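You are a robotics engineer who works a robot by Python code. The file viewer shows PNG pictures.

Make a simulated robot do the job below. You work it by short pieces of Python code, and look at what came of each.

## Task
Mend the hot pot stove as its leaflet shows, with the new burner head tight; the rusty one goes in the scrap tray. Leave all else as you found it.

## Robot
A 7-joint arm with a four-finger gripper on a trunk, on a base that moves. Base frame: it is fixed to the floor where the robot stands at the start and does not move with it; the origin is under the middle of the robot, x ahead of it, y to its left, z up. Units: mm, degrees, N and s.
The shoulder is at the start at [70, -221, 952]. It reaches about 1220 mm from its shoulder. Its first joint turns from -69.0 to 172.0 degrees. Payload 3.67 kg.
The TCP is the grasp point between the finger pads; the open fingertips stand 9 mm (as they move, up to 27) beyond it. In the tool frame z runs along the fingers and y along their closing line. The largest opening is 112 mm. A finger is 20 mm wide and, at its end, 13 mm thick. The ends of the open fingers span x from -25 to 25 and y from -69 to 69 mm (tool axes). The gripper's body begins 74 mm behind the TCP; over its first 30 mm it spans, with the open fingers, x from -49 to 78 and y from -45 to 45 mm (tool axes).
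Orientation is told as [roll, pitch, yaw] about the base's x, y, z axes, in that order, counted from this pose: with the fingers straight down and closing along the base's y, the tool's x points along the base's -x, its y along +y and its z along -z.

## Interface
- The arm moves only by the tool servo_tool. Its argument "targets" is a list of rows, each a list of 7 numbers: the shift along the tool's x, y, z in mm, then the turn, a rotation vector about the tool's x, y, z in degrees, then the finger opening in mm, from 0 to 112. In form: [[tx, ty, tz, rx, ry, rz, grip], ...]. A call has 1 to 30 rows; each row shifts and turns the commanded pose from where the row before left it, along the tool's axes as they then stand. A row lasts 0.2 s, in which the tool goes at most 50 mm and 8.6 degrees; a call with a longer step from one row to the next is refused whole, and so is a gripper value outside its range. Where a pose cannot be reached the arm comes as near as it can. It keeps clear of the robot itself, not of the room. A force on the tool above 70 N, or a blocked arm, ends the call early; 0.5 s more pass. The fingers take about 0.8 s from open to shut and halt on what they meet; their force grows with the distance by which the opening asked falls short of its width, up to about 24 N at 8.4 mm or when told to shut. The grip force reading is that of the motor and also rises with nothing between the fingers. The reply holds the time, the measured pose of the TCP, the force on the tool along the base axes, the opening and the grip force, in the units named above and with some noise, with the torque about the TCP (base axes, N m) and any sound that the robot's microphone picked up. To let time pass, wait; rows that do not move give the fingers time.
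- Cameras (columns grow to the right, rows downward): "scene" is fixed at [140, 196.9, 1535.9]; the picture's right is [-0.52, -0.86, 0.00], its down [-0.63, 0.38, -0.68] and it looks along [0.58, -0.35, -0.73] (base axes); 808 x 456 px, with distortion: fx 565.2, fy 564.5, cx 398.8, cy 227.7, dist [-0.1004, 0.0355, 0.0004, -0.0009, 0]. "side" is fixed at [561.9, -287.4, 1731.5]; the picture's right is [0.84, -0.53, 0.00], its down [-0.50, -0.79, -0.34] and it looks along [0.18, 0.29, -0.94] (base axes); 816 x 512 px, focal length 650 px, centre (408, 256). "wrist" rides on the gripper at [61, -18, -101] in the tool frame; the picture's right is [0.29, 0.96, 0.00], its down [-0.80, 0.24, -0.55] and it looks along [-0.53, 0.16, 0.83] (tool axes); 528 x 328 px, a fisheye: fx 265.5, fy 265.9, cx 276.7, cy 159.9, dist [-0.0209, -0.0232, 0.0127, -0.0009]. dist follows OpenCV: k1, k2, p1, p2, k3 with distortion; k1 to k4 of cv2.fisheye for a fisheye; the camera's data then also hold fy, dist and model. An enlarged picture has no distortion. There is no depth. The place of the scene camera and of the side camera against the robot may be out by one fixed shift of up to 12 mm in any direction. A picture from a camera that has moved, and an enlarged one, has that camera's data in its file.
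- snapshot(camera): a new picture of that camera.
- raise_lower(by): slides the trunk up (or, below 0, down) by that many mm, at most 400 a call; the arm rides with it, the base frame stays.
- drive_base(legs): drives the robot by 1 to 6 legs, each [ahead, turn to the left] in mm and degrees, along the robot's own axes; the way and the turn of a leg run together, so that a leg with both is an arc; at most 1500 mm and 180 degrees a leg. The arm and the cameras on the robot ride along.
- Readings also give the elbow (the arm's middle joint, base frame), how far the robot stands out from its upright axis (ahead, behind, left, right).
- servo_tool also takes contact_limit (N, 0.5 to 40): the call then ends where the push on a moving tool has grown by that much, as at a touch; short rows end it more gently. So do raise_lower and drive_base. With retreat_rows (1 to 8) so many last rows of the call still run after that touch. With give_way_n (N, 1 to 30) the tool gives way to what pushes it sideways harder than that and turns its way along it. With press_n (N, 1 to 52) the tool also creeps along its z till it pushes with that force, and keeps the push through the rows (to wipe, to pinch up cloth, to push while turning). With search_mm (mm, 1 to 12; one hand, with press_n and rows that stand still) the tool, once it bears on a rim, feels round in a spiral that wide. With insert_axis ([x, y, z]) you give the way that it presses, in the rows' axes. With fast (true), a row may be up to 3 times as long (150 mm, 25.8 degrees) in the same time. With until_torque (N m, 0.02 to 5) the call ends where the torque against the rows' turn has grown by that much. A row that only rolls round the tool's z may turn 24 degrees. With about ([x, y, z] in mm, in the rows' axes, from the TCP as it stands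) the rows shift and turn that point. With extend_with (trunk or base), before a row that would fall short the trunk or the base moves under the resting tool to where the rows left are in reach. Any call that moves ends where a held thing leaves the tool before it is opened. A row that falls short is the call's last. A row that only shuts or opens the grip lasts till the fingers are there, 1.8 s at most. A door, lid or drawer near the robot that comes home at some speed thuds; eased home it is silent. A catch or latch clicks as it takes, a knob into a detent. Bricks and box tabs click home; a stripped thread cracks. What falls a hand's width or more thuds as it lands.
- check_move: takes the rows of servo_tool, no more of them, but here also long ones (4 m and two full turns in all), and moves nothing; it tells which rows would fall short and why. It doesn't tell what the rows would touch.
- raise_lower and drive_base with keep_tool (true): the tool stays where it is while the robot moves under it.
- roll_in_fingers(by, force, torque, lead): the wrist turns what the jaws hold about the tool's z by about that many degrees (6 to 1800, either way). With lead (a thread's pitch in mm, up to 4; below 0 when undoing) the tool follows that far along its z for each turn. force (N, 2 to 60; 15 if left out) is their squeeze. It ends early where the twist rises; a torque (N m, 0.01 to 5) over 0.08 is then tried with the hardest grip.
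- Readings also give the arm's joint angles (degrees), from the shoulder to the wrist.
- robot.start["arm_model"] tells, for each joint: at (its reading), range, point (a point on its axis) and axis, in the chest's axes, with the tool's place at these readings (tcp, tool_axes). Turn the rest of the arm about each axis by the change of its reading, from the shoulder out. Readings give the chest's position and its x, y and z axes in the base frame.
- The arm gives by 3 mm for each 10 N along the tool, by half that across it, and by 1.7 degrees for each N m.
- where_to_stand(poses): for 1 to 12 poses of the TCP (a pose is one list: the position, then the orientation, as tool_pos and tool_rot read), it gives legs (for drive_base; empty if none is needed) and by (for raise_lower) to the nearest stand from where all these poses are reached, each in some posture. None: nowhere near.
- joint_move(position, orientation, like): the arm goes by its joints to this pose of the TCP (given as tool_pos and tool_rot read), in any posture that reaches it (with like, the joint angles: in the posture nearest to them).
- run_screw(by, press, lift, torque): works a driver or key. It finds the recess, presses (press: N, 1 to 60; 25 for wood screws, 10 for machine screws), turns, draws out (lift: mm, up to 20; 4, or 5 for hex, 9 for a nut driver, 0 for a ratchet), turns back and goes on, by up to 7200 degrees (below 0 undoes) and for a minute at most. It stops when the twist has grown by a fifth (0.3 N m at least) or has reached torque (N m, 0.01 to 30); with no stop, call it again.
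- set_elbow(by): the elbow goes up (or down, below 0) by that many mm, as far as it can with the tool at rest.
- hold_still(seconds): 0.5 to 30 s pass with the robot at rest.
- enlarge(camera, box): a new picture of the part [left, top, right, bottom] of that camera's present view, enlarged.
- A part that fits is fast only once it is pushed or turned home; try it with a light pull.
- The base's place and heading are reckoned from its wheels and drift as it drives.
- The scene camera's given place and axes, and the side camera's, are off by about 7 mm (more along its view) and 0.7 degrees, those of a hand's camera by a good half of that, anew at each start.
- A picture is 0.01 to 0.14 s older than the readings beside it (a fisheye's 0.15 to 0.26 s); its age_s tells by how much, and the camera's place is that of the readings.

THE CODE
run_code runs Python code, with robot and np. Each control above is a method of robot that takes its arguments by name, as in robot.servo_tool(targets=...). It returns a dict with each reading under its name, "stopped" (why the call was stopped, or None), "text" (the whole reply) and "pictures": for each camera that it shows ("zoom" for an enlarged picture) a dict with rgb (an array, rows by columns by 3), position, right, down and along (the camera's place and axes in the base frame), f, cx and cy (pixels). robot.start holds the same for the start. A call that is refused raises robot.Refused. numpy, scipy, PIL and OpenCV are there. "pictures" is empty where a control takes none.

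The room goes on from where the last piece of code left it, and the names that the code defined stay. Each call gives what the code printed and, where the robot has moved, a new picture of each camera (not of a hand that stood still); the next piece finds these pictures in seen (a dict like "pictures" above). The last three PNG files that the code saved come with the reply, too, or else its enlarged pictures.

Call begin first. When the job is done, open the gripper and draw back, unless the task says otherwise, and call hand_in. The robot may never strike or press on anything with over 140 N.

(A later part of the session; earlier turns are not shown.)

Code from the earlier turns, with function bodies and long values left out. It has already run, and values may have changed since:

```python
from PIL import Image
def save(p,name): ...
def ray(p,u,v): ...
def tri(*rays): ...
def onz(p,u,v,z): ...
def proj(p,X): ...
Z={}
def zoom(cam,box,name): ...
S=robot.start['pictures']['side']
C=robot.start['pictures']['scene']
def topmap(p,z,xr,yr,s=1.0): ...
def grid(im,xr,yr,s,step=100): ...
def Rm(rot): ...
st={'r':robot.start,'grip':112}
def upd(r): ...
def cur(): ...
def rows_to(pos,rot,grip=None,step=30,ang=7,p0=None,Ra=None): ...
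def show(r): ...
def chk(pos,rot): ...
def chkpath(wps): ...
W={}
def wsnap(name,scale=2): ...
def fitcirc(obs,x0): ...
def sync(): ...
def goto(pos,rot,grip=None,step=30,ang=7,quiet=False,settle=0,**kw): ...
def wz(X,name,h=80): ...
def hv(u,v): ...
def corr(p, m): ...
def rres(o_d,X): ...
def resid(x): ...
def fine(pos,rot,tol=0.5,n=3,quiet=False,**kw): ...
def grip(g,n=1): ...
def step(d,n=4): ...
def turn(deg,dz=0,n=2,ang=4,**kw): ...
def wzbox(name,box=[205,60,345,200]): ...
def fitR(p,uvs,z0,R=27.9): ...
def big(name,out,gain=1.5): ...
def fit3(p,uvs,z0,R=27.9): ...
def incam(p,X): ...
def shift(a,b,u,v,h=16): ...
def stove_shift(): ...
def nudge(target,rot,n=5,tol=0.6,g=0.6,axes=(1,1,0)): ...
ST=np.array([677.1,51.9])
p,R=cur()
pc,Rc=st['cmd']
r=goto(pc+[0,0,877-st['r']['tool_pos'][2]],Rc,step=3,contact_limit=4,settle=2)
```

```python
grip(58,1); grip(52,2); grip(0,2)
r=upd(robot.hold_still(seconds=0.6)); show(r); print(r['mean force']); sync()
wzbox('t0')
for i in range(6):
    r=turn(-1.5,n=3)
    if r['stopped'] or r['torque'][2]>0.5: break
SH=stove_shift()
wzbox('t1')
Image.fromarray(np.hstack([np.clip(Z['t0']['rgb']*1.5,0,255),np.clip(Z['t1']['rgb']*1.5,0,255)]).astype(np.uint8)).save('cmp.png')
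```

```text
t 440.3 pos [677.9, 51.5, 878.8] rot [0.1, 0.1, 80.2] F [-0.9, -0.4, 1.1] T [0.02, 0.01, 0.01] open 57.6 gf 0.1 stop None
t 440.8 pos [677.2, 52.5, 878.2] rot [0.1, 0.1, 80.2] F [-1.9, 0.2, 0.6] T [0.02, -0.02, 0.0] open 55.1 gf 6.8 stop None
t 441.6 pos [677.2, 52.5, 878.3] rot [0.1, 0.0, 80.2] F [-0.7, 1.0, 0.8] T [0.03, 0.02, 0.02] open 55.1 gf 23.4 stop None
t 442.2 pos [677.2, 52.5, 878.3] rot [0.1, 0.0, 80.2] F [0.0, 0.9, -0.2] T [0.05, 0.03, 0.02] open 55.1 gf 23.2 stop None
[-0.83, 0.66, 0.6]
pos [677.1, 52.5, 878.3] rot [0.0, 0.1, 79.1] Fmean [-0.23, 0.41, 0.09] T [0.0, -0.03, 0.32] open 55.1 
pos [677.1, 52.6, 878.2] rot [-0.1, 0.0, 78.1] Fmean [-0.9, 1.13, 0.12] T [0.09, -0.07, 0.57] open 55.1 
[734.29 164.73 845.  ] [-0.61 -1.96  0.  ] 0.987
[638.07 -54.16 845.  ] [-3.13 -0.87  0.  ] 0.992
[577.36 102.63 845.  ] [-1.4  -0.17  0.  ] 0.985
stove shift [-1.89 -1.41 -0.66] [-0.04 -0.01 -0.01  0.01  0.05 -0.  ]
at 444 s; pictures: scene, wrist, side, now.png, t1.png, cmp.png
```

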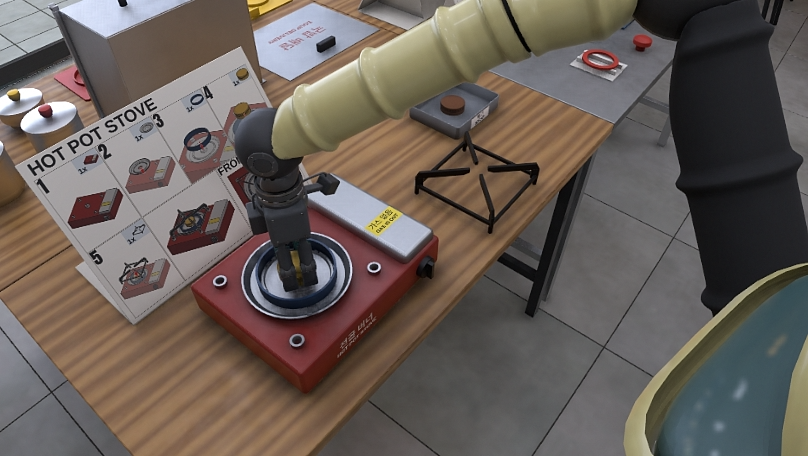

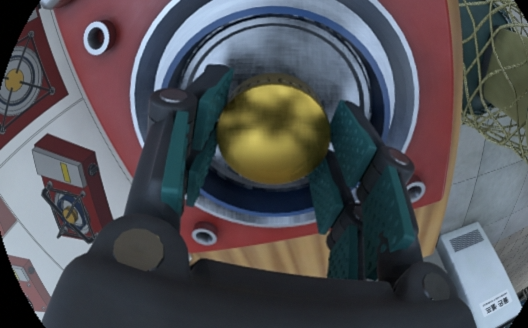

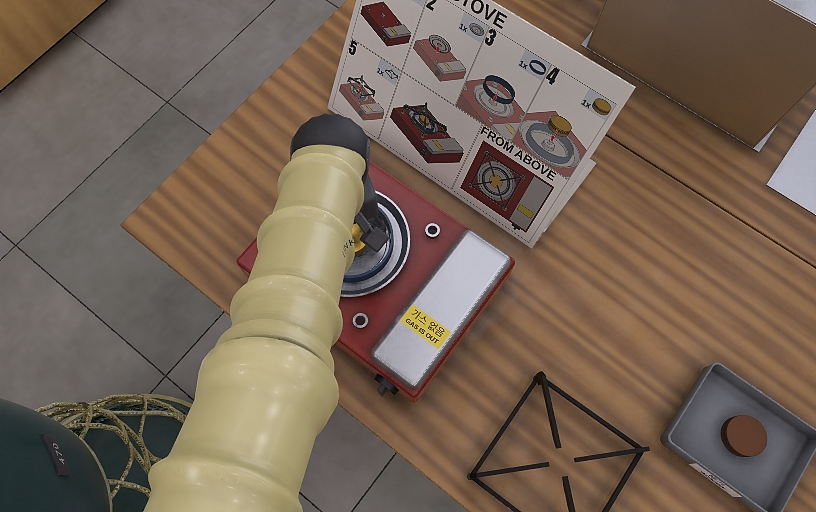

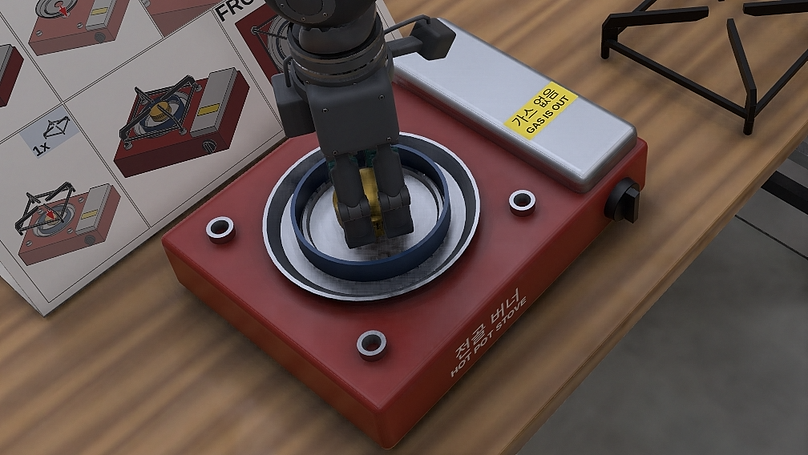

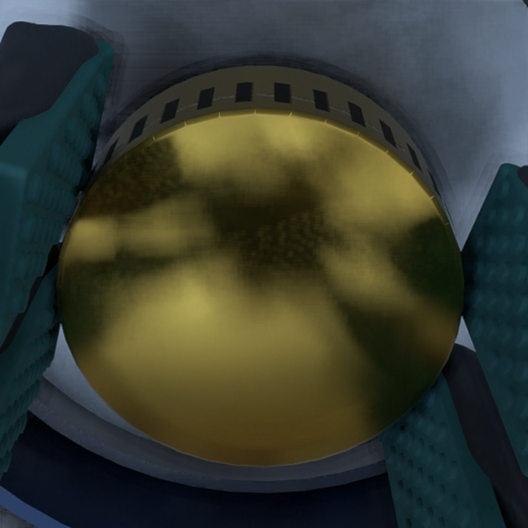

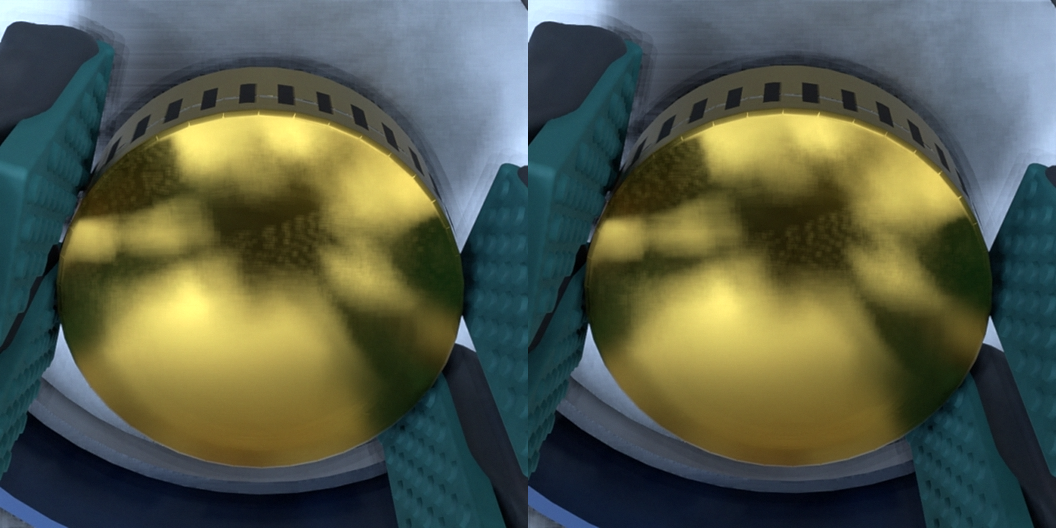

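```python
r=turn(1.8,n=2)
grip(53,1); grip(66,2); sync()
p,R=cur(); r=goto([p[0],p[1],915],R,step=5,contact_limit=5)
goto([*ST,930],[0,0,66],grip=76,settle=3)
wsnap('w9')
goto([*ST,950],[0,0,21]); goto([758,-360.3,950],[0,0,21.1]); goto([758,-360.3,865],[0,0,21.1],step=15,settle=2)
SH=stove_shift()
zoom('side',[240,135,460,340],'s3')
wz([758,-360,815],'h5',70)
```

```text
pos [677.1, 52.6, 878.2] rot [-0.1, 0.0, 78.4] Fmean [-0.74, 0.82, 0.79] T [-0.01, -0.04, -0.25] open 55.1 
t 445.3 pos [677.1, 52.6, 878.2] rot [-0.1, -0.1, 78.8] F [-0.5, 0.1, 1.0] T [0.02, 0.02, -0.04] open 55.1 gf 3.4 stop None
t 446.1 pos [677.3, 52.3, 878.0] rot [-0.1, -0.1, 78.8] F [0.1, 0.4, 0.4] T [-0.02, 0.0, 0.01] open 65.7 gf 0.0 stop None
t 448.1 pos [677.5, 51.2, 913.9] rot [-0.1, -0.1, 78.8] F [-0.5, -0.4, -0.2] T [0.01, 0.04, 0.01] open 65.7 gf 0.0 stop None
t 449.2 pos [676.4, 51.6, 930.6] rot [0.2, 0.2, 66.1] F [-0.2, -0.2, -0.4] T [-0.03, -0.01, -0.02] open 75.5 gf 0.1 stop None
t 451.1 pos [678.5, 49.7, 948.9] rot [0.0, 0.3, 20.9] F [0.0, 0.4, -0.4] T [0.01, 0.02, 0.02] open 75.5 gf 0.0 stop None
t 454.5 pos [760.1, -362.3, 950.6] rot [0.1, 0.1, 21.1] F [0.6, 0.2, -0.5] T [0.0, 0.01, -0.01] open 75.5 gf 0.1 stop None
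t 456.4 pos [759.8, -362.2, 865.1] rot [0.0, 0.3, 21.0] F [0.2, 0.1, -0.1] T [-0.02, 0.0, -0.01] open 75.5 gf 0.0 stop None
[734.29 164.73 845.  ] [-0.61 -1.96  0.  ] 0.986
[638.07 -54.16 845.  ] [-3.13 -0.87  0.  ] 0.991
[577.36 102.63 845.  ] [-1.4  -0.17  0.  ] 0.975
stove shift [-1.89 -1.41 -0.66] [-0.04 -0.01 -0.01  0.01  0.05 -0.  ]
at 456 s; pictures: scene, wrist, side, now.png, s3.png, h5.png
```

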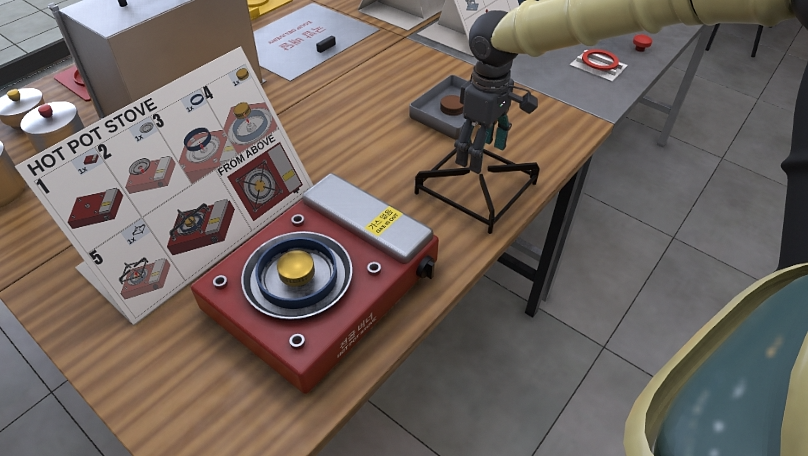

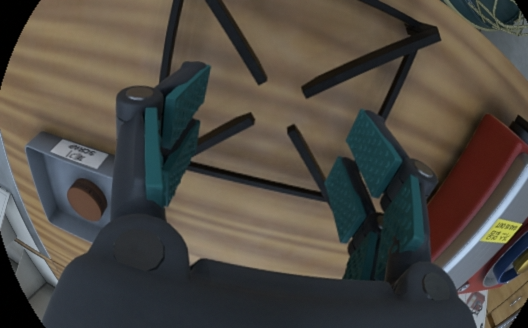

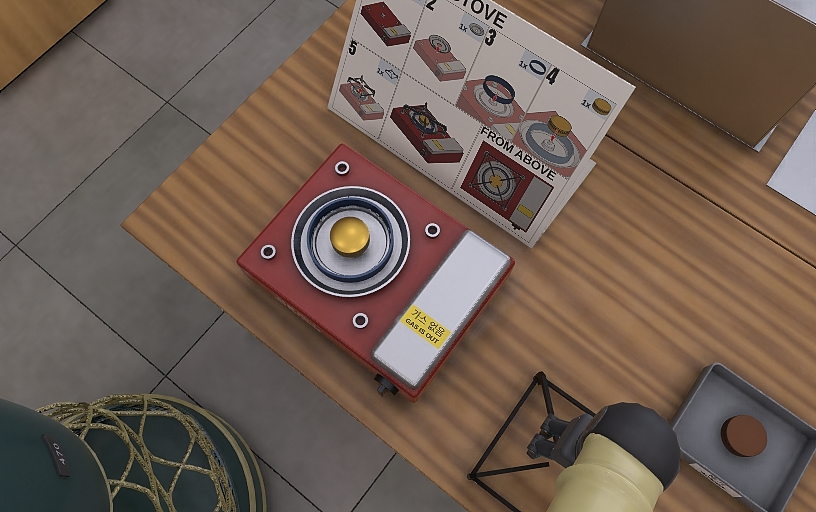

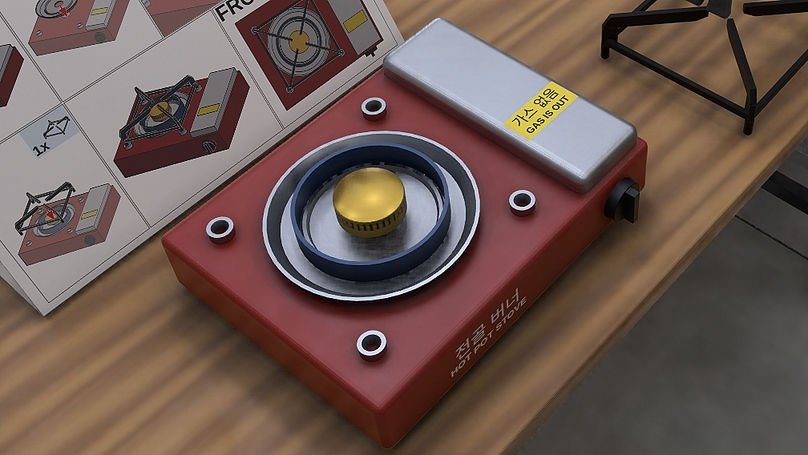

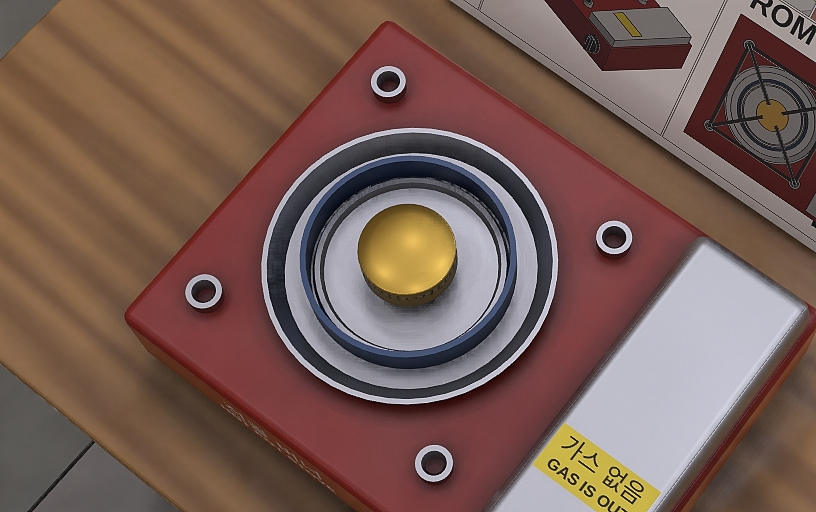

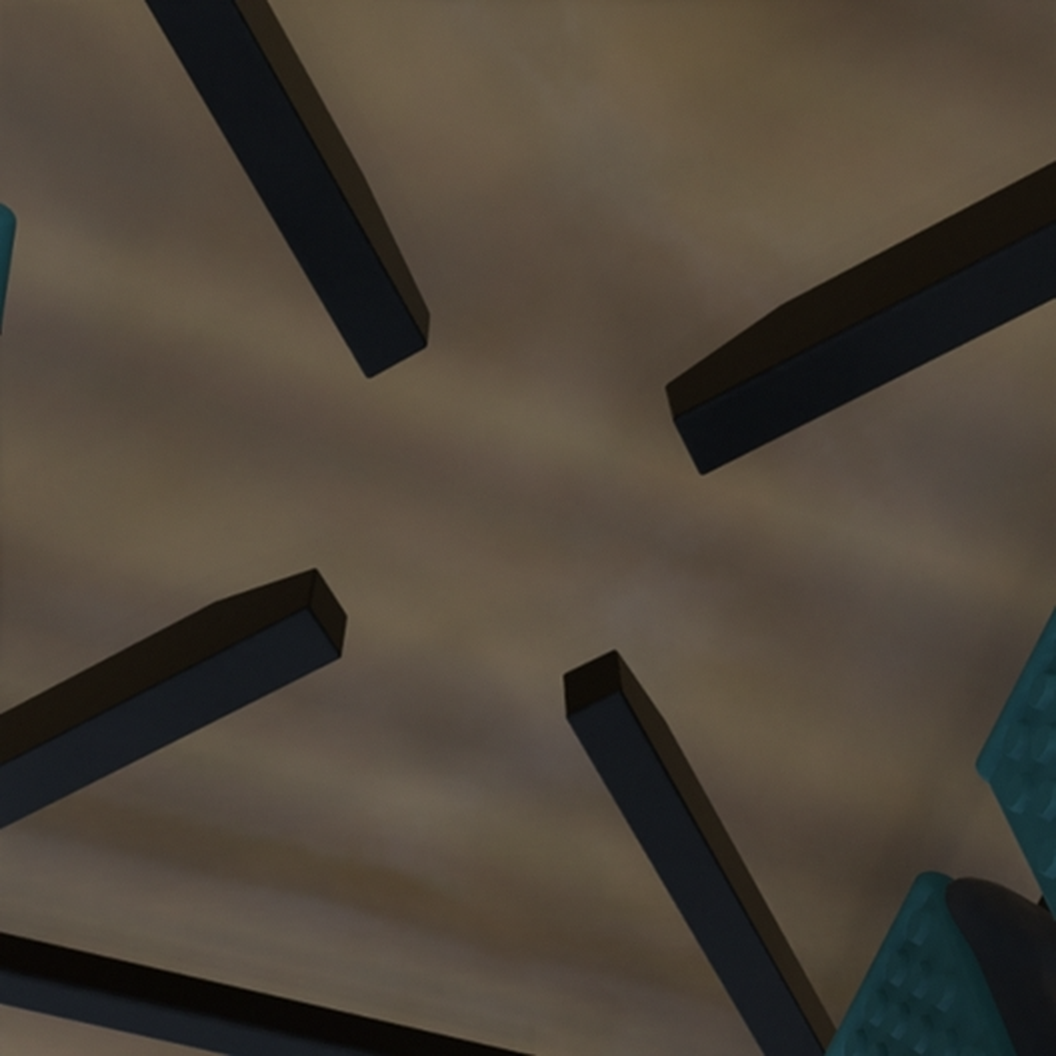

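```python
PK=np.array([757.9,-360.4])
sync(); goto([*PK,850],[0,0,21.1],step=5,settle=2)
nudge([*PK,850],[0,0,21.1],n=2)
pc,Rc=st['cmd']; r=goto(pc+[0,0,821-st['r']['tool_pos'][2]],Rc,step=4,contact_limit=4,settle=2)
nudge([*PK,821],[0,0,21.1],n=3,axes=(1,1,1),tol=1.0)
for g in (66,60,55): grip(g,2)
grip(0,3)
r=upd(robot.hold_still(seconds=0.6)); show(r); print(r['mean force']); P1=cur(); sync()
for i in range(3):
    r=step([0,0,3],3)
    if r['stopped']: break
p=wsnap('w9')
a=np.asarray(W['g1']['rgb']).astype(float); b=np.asarray(p['rgb']).astype(float)
Image.fromarray(np.stack([a.mean(2),b.mean(2),b.mean(2)],2).astype(np.uint8)).resize((1584,984),Image.LANCZOS).save('cmp.png')
```

```text
t 457.8 pos [757.9, -360.0, 849.8] rot [0.0, 0.3, 21.0] F [-0.5, 0.3, 0.0] T [0.01, -0.02, 0.01] open 75.5 gf 0.0 stop None
t 457.8 pos [757.9, -360.0, 849.8] rot [0.0, 0.3, 21.0] F [-0.5, 0.3, 0.0] T [0.01, -0.02, 0.01] open 75.5 gf 0.0 stop None
t 460.0 pos [757.9, -361.5, 820.9] rot [0.0, 0.3, 21.0] F [-0.3, 0.6, 0.7] T [0.01, -0.02, 0.01] open 75.5 gf 0.0 stop None
t 462.4 pos [757.5, -361.4, 821.9] rot [0.0, -0.3, 21.0] F [0.3, -0.3, -0.5] T [-0.02, -0.02, 0.01] open 75.5 gf 0.0 stop None
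t 463.5 pos [757.6, -361.9, 821.5] rot [0.1, -0.3, 21.0] F [0.1, -0.6, -0.6] T [0.02, -0.02, -0.01] open 65.4 gf 0.1 stop None
t 464.3 pos [757.5, -359.9, 821.2] rot [0.1, -0.3, 21.0] F [0.7, 0.1, 0.0] T [0.02, 0.0, 0.06] open 59.6 gf 0.1 stop None
t 465.1 pos [757.7, -360.1, 821.6] rot [0.1, -0.3, 21.0] F [0.2, 1.5, 0.3] T [0.07, 0.1, -0.06] open 58.6 gf 8.4 stop None
t 466.1 pos [758.2, -361.2, 821.0] rot [0.1, -0.3, 21.0] F [-1.6, 0.1, 5.2] T [0.45, 0.24, 0.37] open 58.0 gf 23.3 stop None
t 466.7 pos [758.1, -361.1, 820.9] rot [0.1, -0.2, 20.9] F [2.4, -0.6, -0.8] T [-0.02, 0.05, -0.03] open 58.0 gf 23.2 stop None
[-0.72, -0.17, 1.83]
pos [757.9, -361.5, 821.6] rot [0.1, -0.2, 20.9] Fmean [-0.07, -0.21, -5.69] T [-0.01, 0.0, -0.02] open 58.0 
pos [757.6, -360.9, 826.9] rot [0.1, -0.2, 20.9] Fmean [0.4, -0.07, -5.71] T [0.0, 0.01, -0.01] open 58.0 
pos [758.2, -361.0, 830.9] rot [0.1, -0.2, 20.9] Fmean [-0.24, -0.03, -5.35] T [0.01, -0.01, 0.02] open 58.0
at 470 s; pictures: scene, wrist, side, w9.png, cmp.png
```

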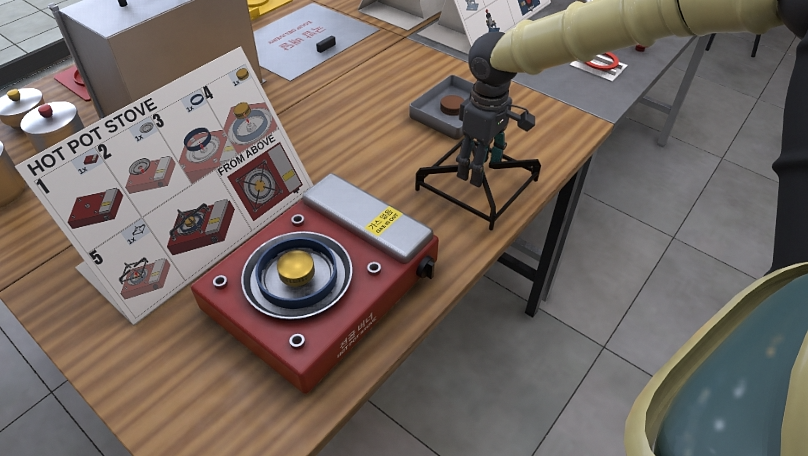

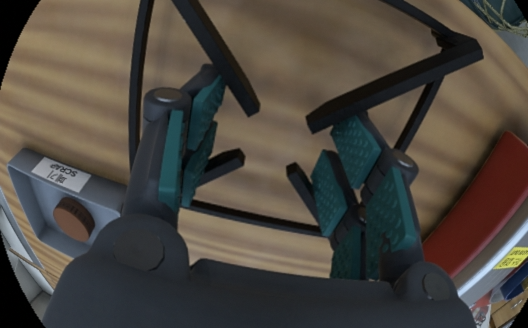

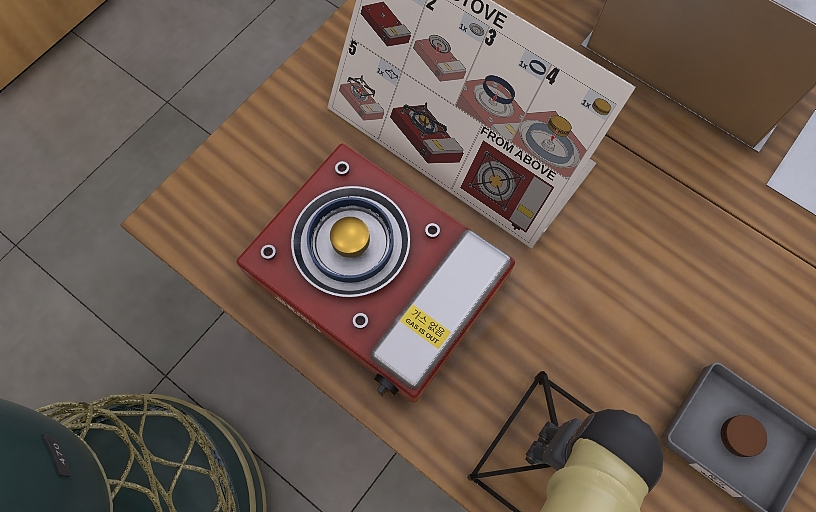

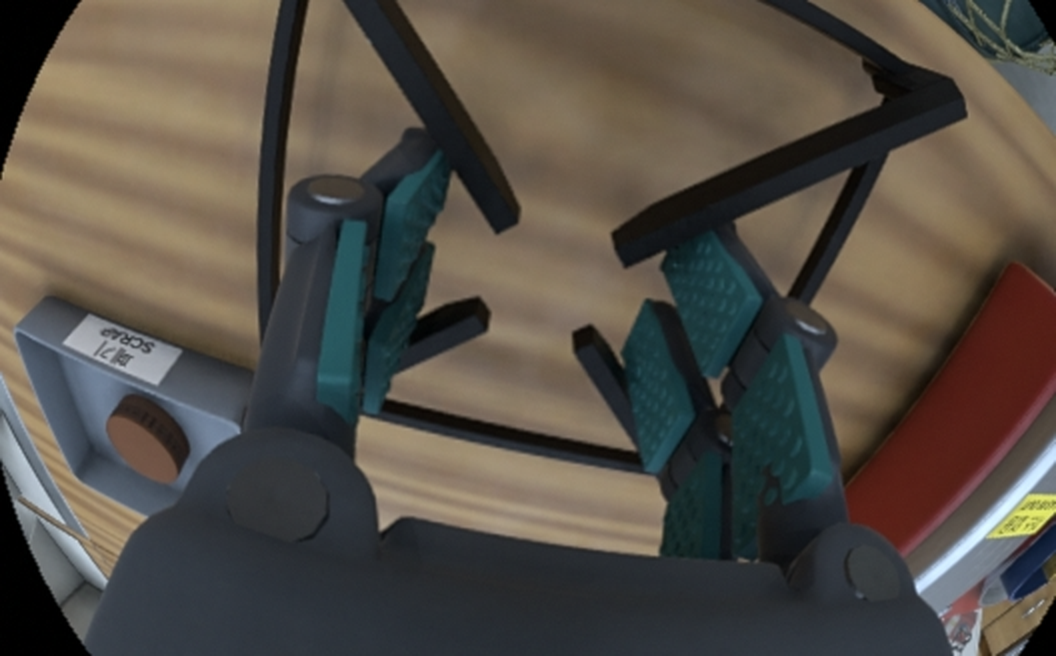

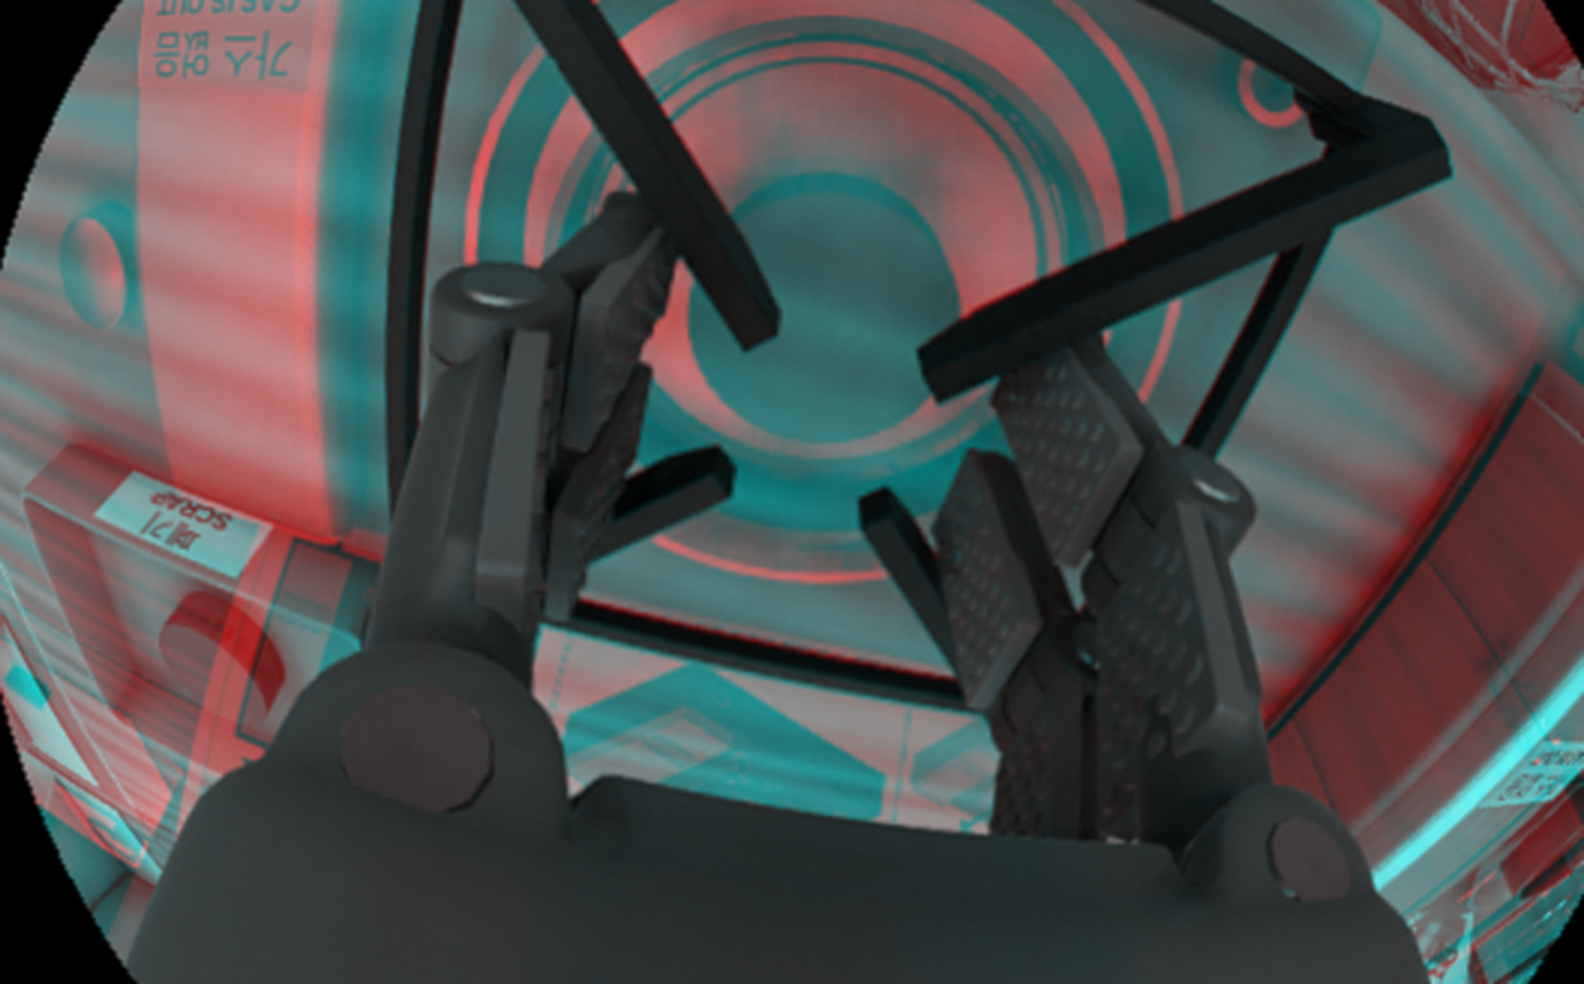

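```python
SC=np.array([677.2,52.1]); YW=20.5
sync(); p,R=cur()
r=goto([p[0],p[1],965],[0,0,YW],step=12)
if not r['stopped']: r=goto([*SC,965],[0,0,YW],step=16,settle=1)
if not r['stopped']:
    r=goto([*SC,925],[0,0,YW],step=8,settle=2)
    nudge([*SC,925],[0,0,YW],n=3)
    pc,Rc=st['cmd']; r=goto(pc+[0,0,912-st['r']['tool_pos'][2]],Rc,step=3,contact_limit=3,settle=2)
    nudge([*SC,912],[0,0,YW],n=3)
wsnap('w9'); zoom('scene',[195,185,395,355],'c'); zoom('side',[240,135,460,340],'s4')
```

```text
t 472.5 pos [757.3, -362.5, 964.5] rot [0.0, 0.3, 21.0] F [0.3, 0.3, -6.1] T [-0.04, 0.02, -0.03] open 58.0 gf 22.8 stop None
t 478.3 pos [672.4, 51.4, 964.8] rot [0.0, 0.3, 21.0] F [0.2, -1.0, -6.1] T [0.03, -0.02, 0.03] open 58.0 gf 23.3 stop None
t 479.9 pos [673.5, 52.1, 923.5] rot [-0.1, 0.3, 21.0] F [-0.1, -0.7, -6.9] T [0.02, 0.0, 0.0] open 58.0 gf 22.9 stop None
t 482.0 pos [677.4, 52.7, 924.7] rot [0.3, -0.2, 20.5] F [-0.2, 0.7, -6.7] T [-0.02, 0.0, -0.01] open 58.0 gf 23.1 stop None
t 483.6 pos [677.3, 51.8, 912.4] rot [0.3, -0.2, 20.5] F [0.3, 1.3, -5.6] T [-0.01, 0.03, 0.02] open 58.0 gf 23.0 stop None
t 483.6 pos [677.3, 51.8, 912.4] rot [0.3, -0.2, 20.5] F [0.3, 1.3, -5.6] T [-0.01, 0.03, 0.02] open 58.0 gf 23.0 stop None
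at 484 s; pictures: scene, wrist, side, w9.png, c.png, s4.png
```

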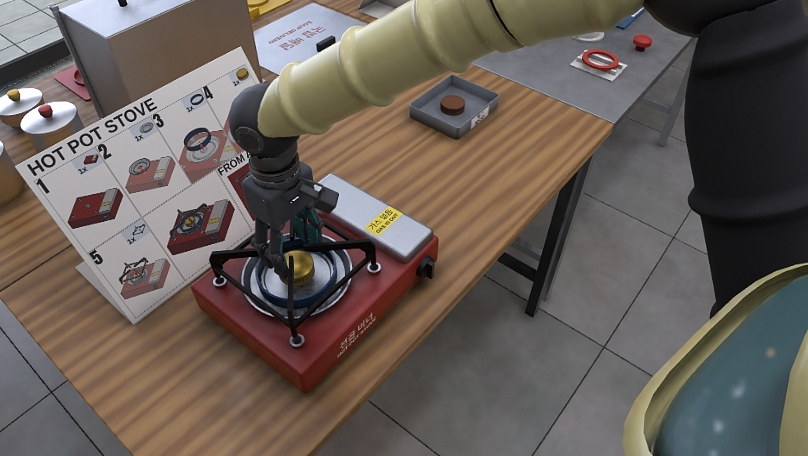

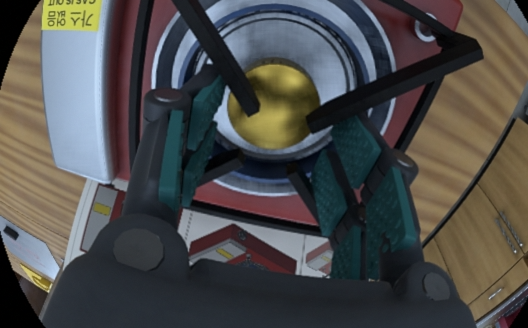

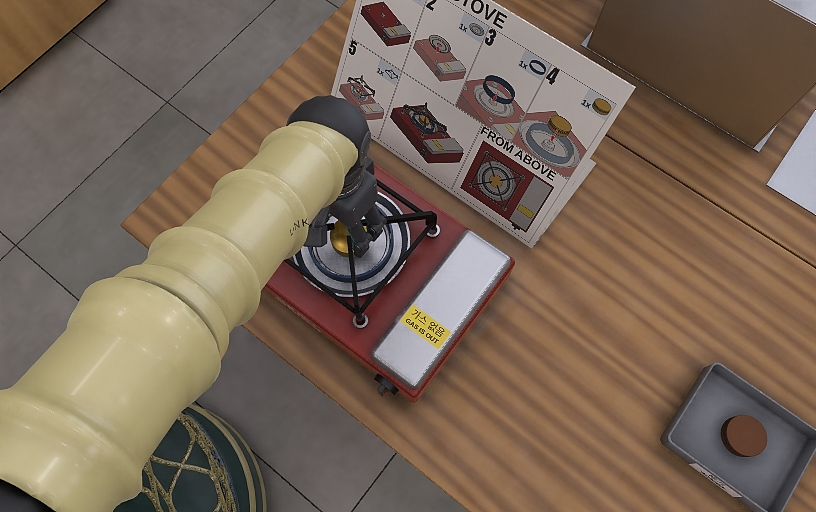

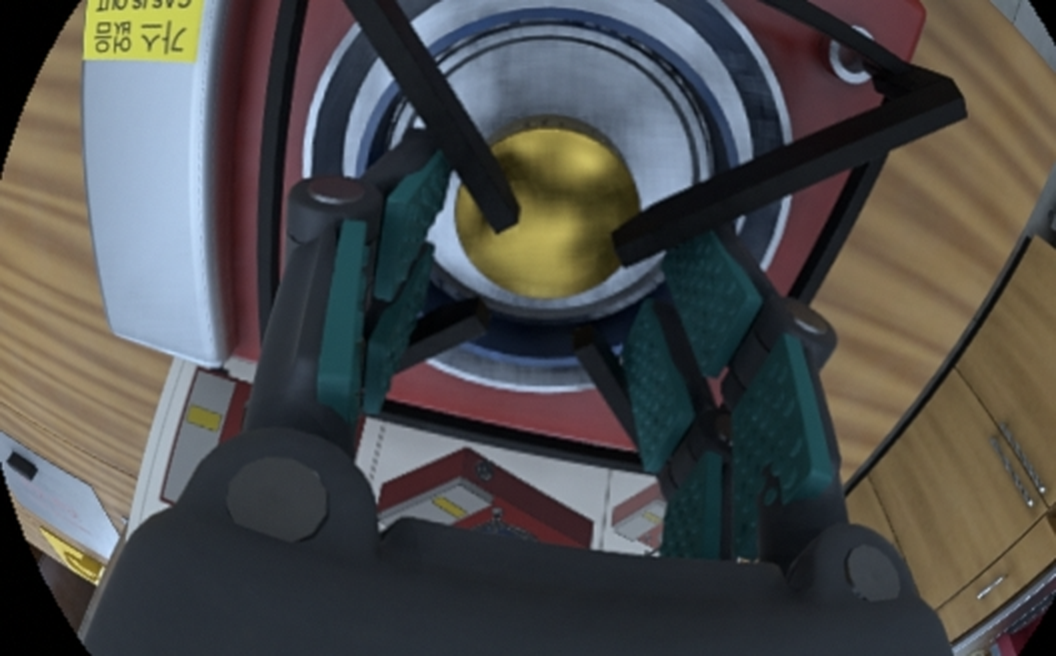

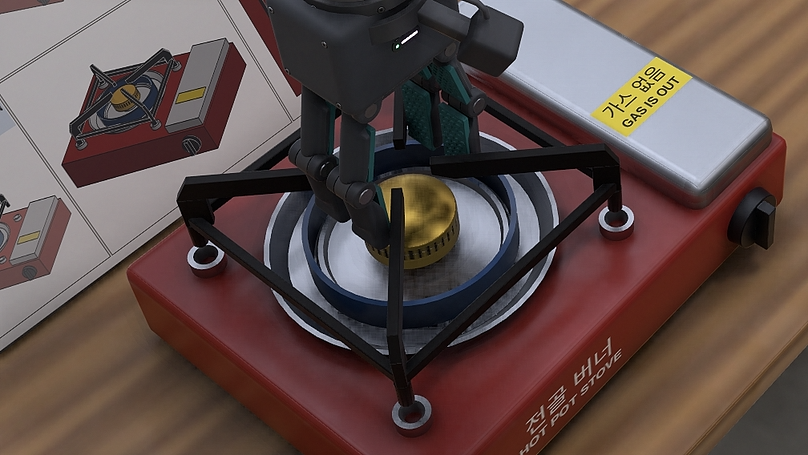

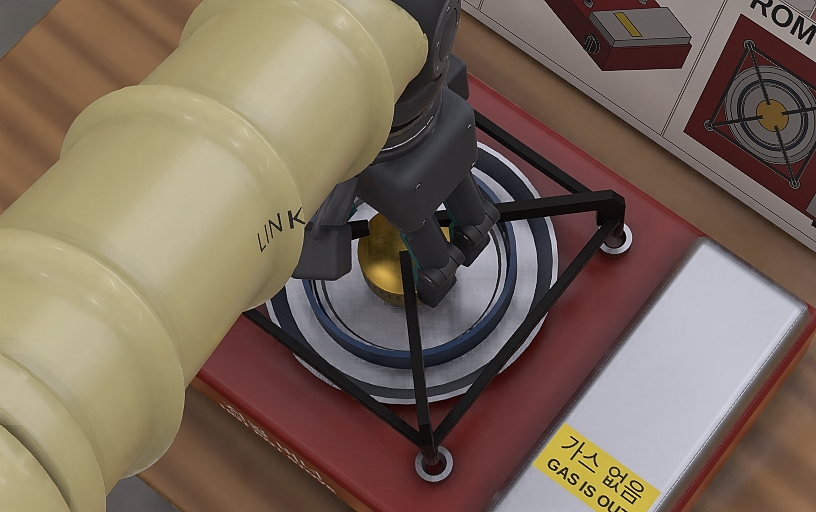

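```python
pc,Rc=st['cmd']; r=goto(pc+[0,0,-26],Rc,step=1.5,contact_limit=3.5)
r=upd(robot.hold_still(seconds=0.6)); show(r); print(r['mean force'])
zoom('scene',[195,185,395,355],'c')
```

```text
t 487.1 pos [677.3, 52.4, 894.8] rot [0.1, -0.2, 20.7] F [-0.6, 0.2, -6.1] T [0.03, 0.03, 0.12] open 58.0 gf 23.1 stop stopped in row 15: the force on the tool changed by as much as was asked; the commanded pose now lies on the row's line, as far along as the tool got
t 487.6 pos [677.3, 52.4, 894.7] rot [0.2, -0.2, 20.7] F [-0.9, 0.4, -6.2] T [0.03, 0.05, 0.08] open 58.0 gf 22.7 stop None
[-0.83, 0.11, -5.31]
at 488 s; pictures: scene, wrist, side, c.png
```

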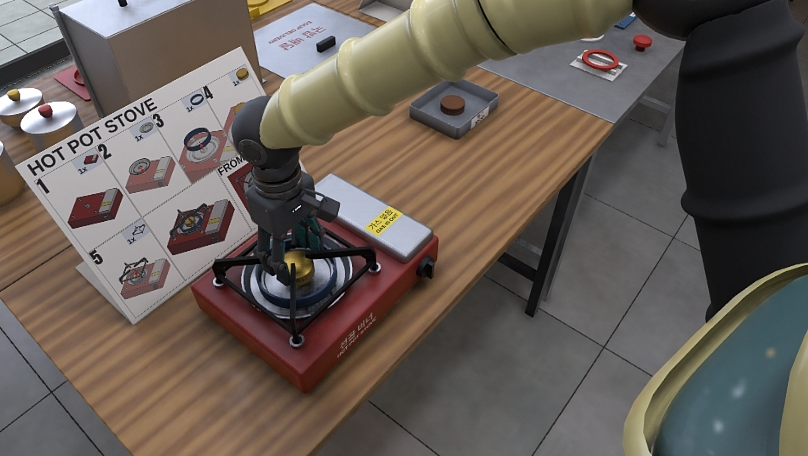

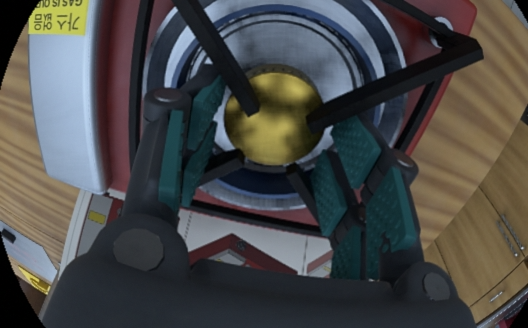

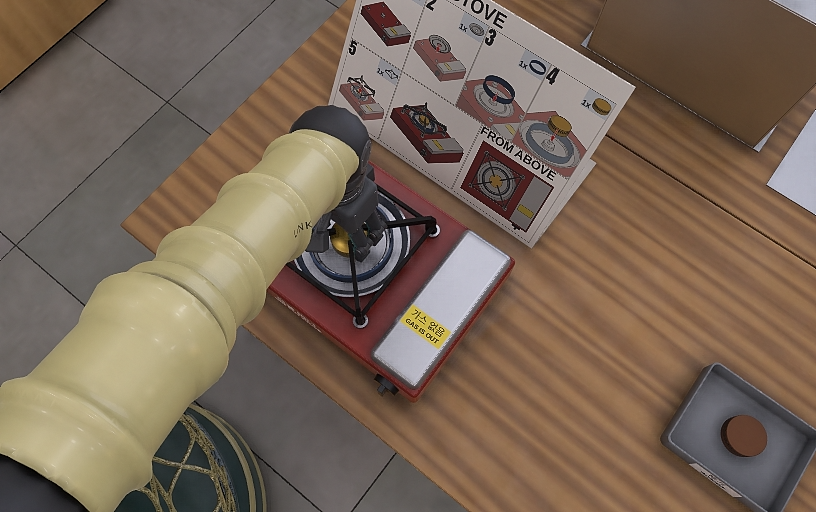

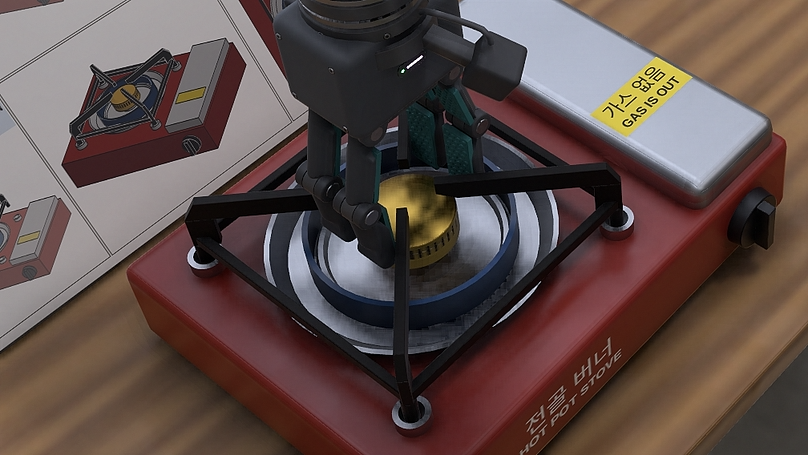

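```python
sync()
for i in range(8):
    r=step([0,0,-0.8],3)
    if r['stopped'] or r['mean force'][2]>-0.5: break
if not r['stopped'] and r['mean force'][2]>-0.5 and r['tool_pos'][2]<895:
    grip(55,1); grip(62,1); grip(74,2)
    sync(); p,R=cur(); r=goto([p[0],p[1],935],R,step=6,contact_limit=4,settle=2)
wsnap('w9'); zoom('scene',[195,195,395,355],'c')
```

```text
pos [676.8, 52.9, 892.7] rot [0.1, -0.3, 20.6] Fmean [-0.25, -0.02, -4.84] T [-0.02, -0.01, 0.03] open 58.0 
pos [677.2, 52.7, 892.7] rot [0.1, -0.3, 20.6] Fmean [-0.25, -0.13, -4.93] T [0.09, -0.03, 0.02] open 58.0 
pos [677.3, 52.7, 892.7] rot [0.1, -0.3, 20.8] Fmean [-0.77, -0.02, -2.3] T [-0.25, -0.45, -0.08] open 58.0 
pos [677.2, 52.5, 892.7] rot [0.2, -0.1, 20.7] Fmean [-1.37, -0.36, 2.15] T [-0.21, 0.35, 0.28] open 58.0 
t 492.6 pos [677.3, 52.8, 893.6] rot [0.2, -0.1, 20.8] F [-0.4, 0.5, -5.7] T [-0.02, 0.0, 0.09] open 58.0 gf 7.1 stop None
t 493.4 pos [676.9, 53.1, 893.7] rot [0.2, -0.1, 20.8] F [0.1, -0.1, -0.5] T [-0.02, 0.02, 0.02] open 62.3 gf 0.1 stop None
t 494.2 pos [677.1, 53.0, 893.4] rot [0.2, -0.1, 20.8] F [-0.3, 1.0, 0.3] T [-0.02, -0.03, 0.03] open 74.2 gf 0.0 stop None
t 496.5 pos [678.0, 52.0, 931.3] rot [0.0, 0.0, 20.3] F [0.0, -0.3, -0.1] T [-0.02, -0.03, 0.03] open 74.2 gf 0.0 stop None
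at 497 s; pictures: scene, wrist, side, w9.png, c.png
```

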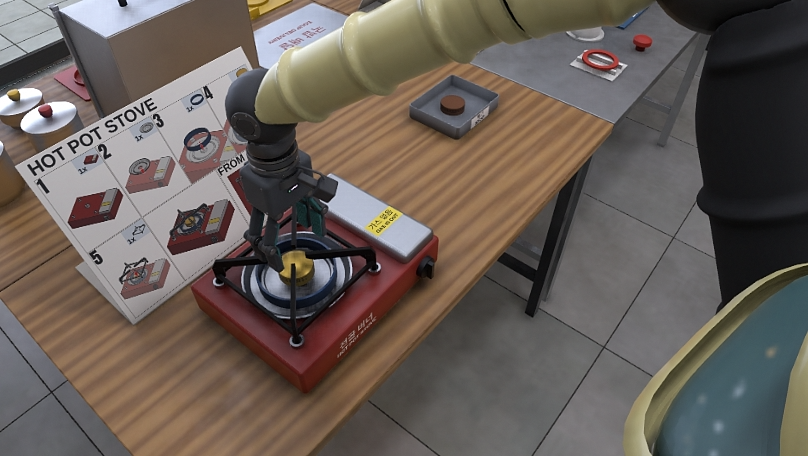

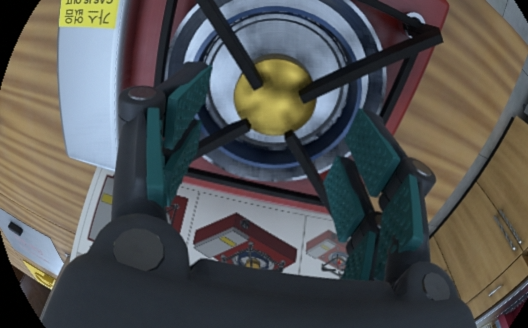

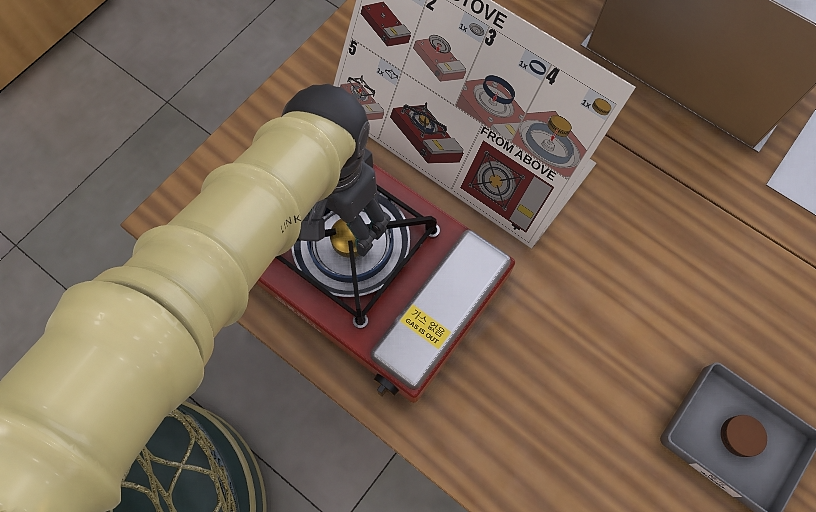

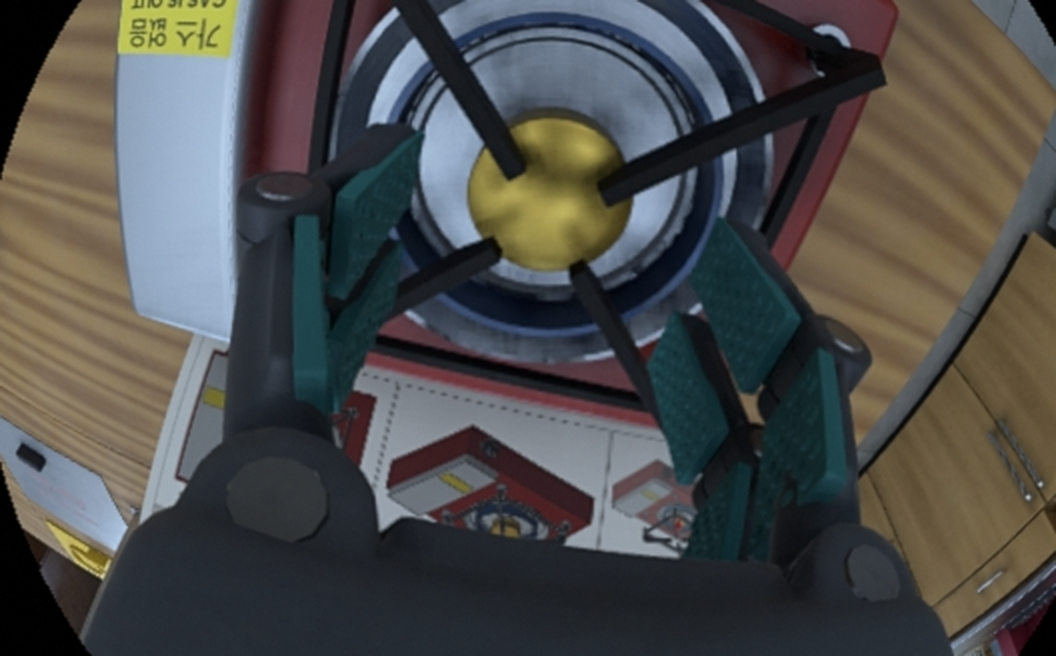

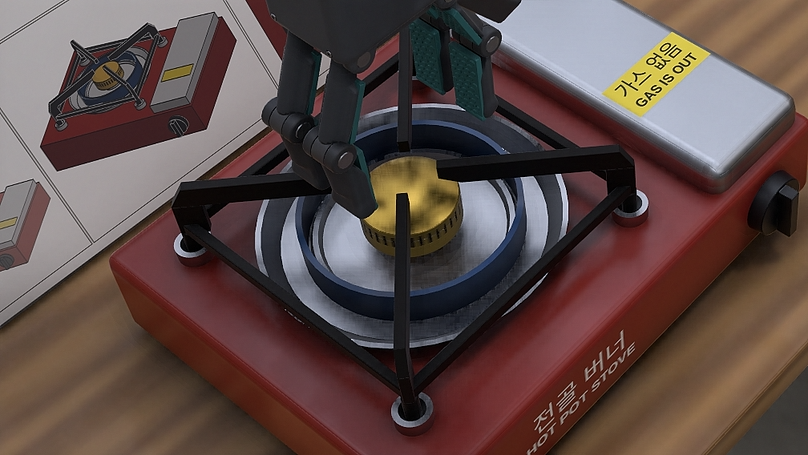

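```python
sync(); p,R=cur()
goto([p[0],p[1],1020],[0,0,20],grip=112)
goto([740,-220,1030],[0,0,10]); goto([720,-450,1030],[0,0,0]); goto([560,-480,1010],[0,0,0],settle=3)
a=zoom('scene',[195,195,395,355],'f1'); b=zoom('side',[240,135,460,340],'f2')
Image.fromarray(np.vstack([Z['c1']['rgb'],a['rgb']]).astype(np.uint8)).save('A.png')
Image.fromarray(np.vstack([Z['s1']['rgb'],b['rgb']]).astype(np.uint8)).save('B.png')
ims=[]
for cam,p0 in (('scene',C),('side',S)):
    n=robot.snapshot(camera=cam)['pictures'][cam]['rgb'].astype(float).mean(2); o=np.asarray(p0['rgb']).astype(float).mean(2)
    ims.append(np.stack([o,n,n],2)[:,:808])
Image.fromarray(np.vstack(ims).astype(np.uint8)).save('D.png')
```

```text
t 497.7 pos [677.7, 50.5, 1021.1] rot [0.0, 0.0, 20.3] F [-0.2, 0.1, -0.2] T [0.0, 0.02, 0.0] open 112.1 gf 0.1 stop None
t 500.2 pos [737.6, -220.4, 1032.5] rot [0.1, 0.1, 10.2] F [0.0, -1.1, -0.1] T [-0.02, -0.03, 0.02] open 112.1 gf 0.1 stop None
t 502.3 pos [719.1, -450.1, 1031.1] rot [0.1, -0.2, 0.1] F [0.2, 0.9, -0.2] T [-0.01, -0.04, -0.05] open 112.1 gf 0.0 stop None
t 505.5 pos [559.9, -481.5, 1012.3] rot [-0.2, -0.1, 0.1] F [0.1, 0.4, 0.4] T [-0.01, -0.01, 0.01] open 112.1 gf 0.1 stop None
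at 505 s; pictures: scene, wrist, side, A.png, B.png, D.png
```

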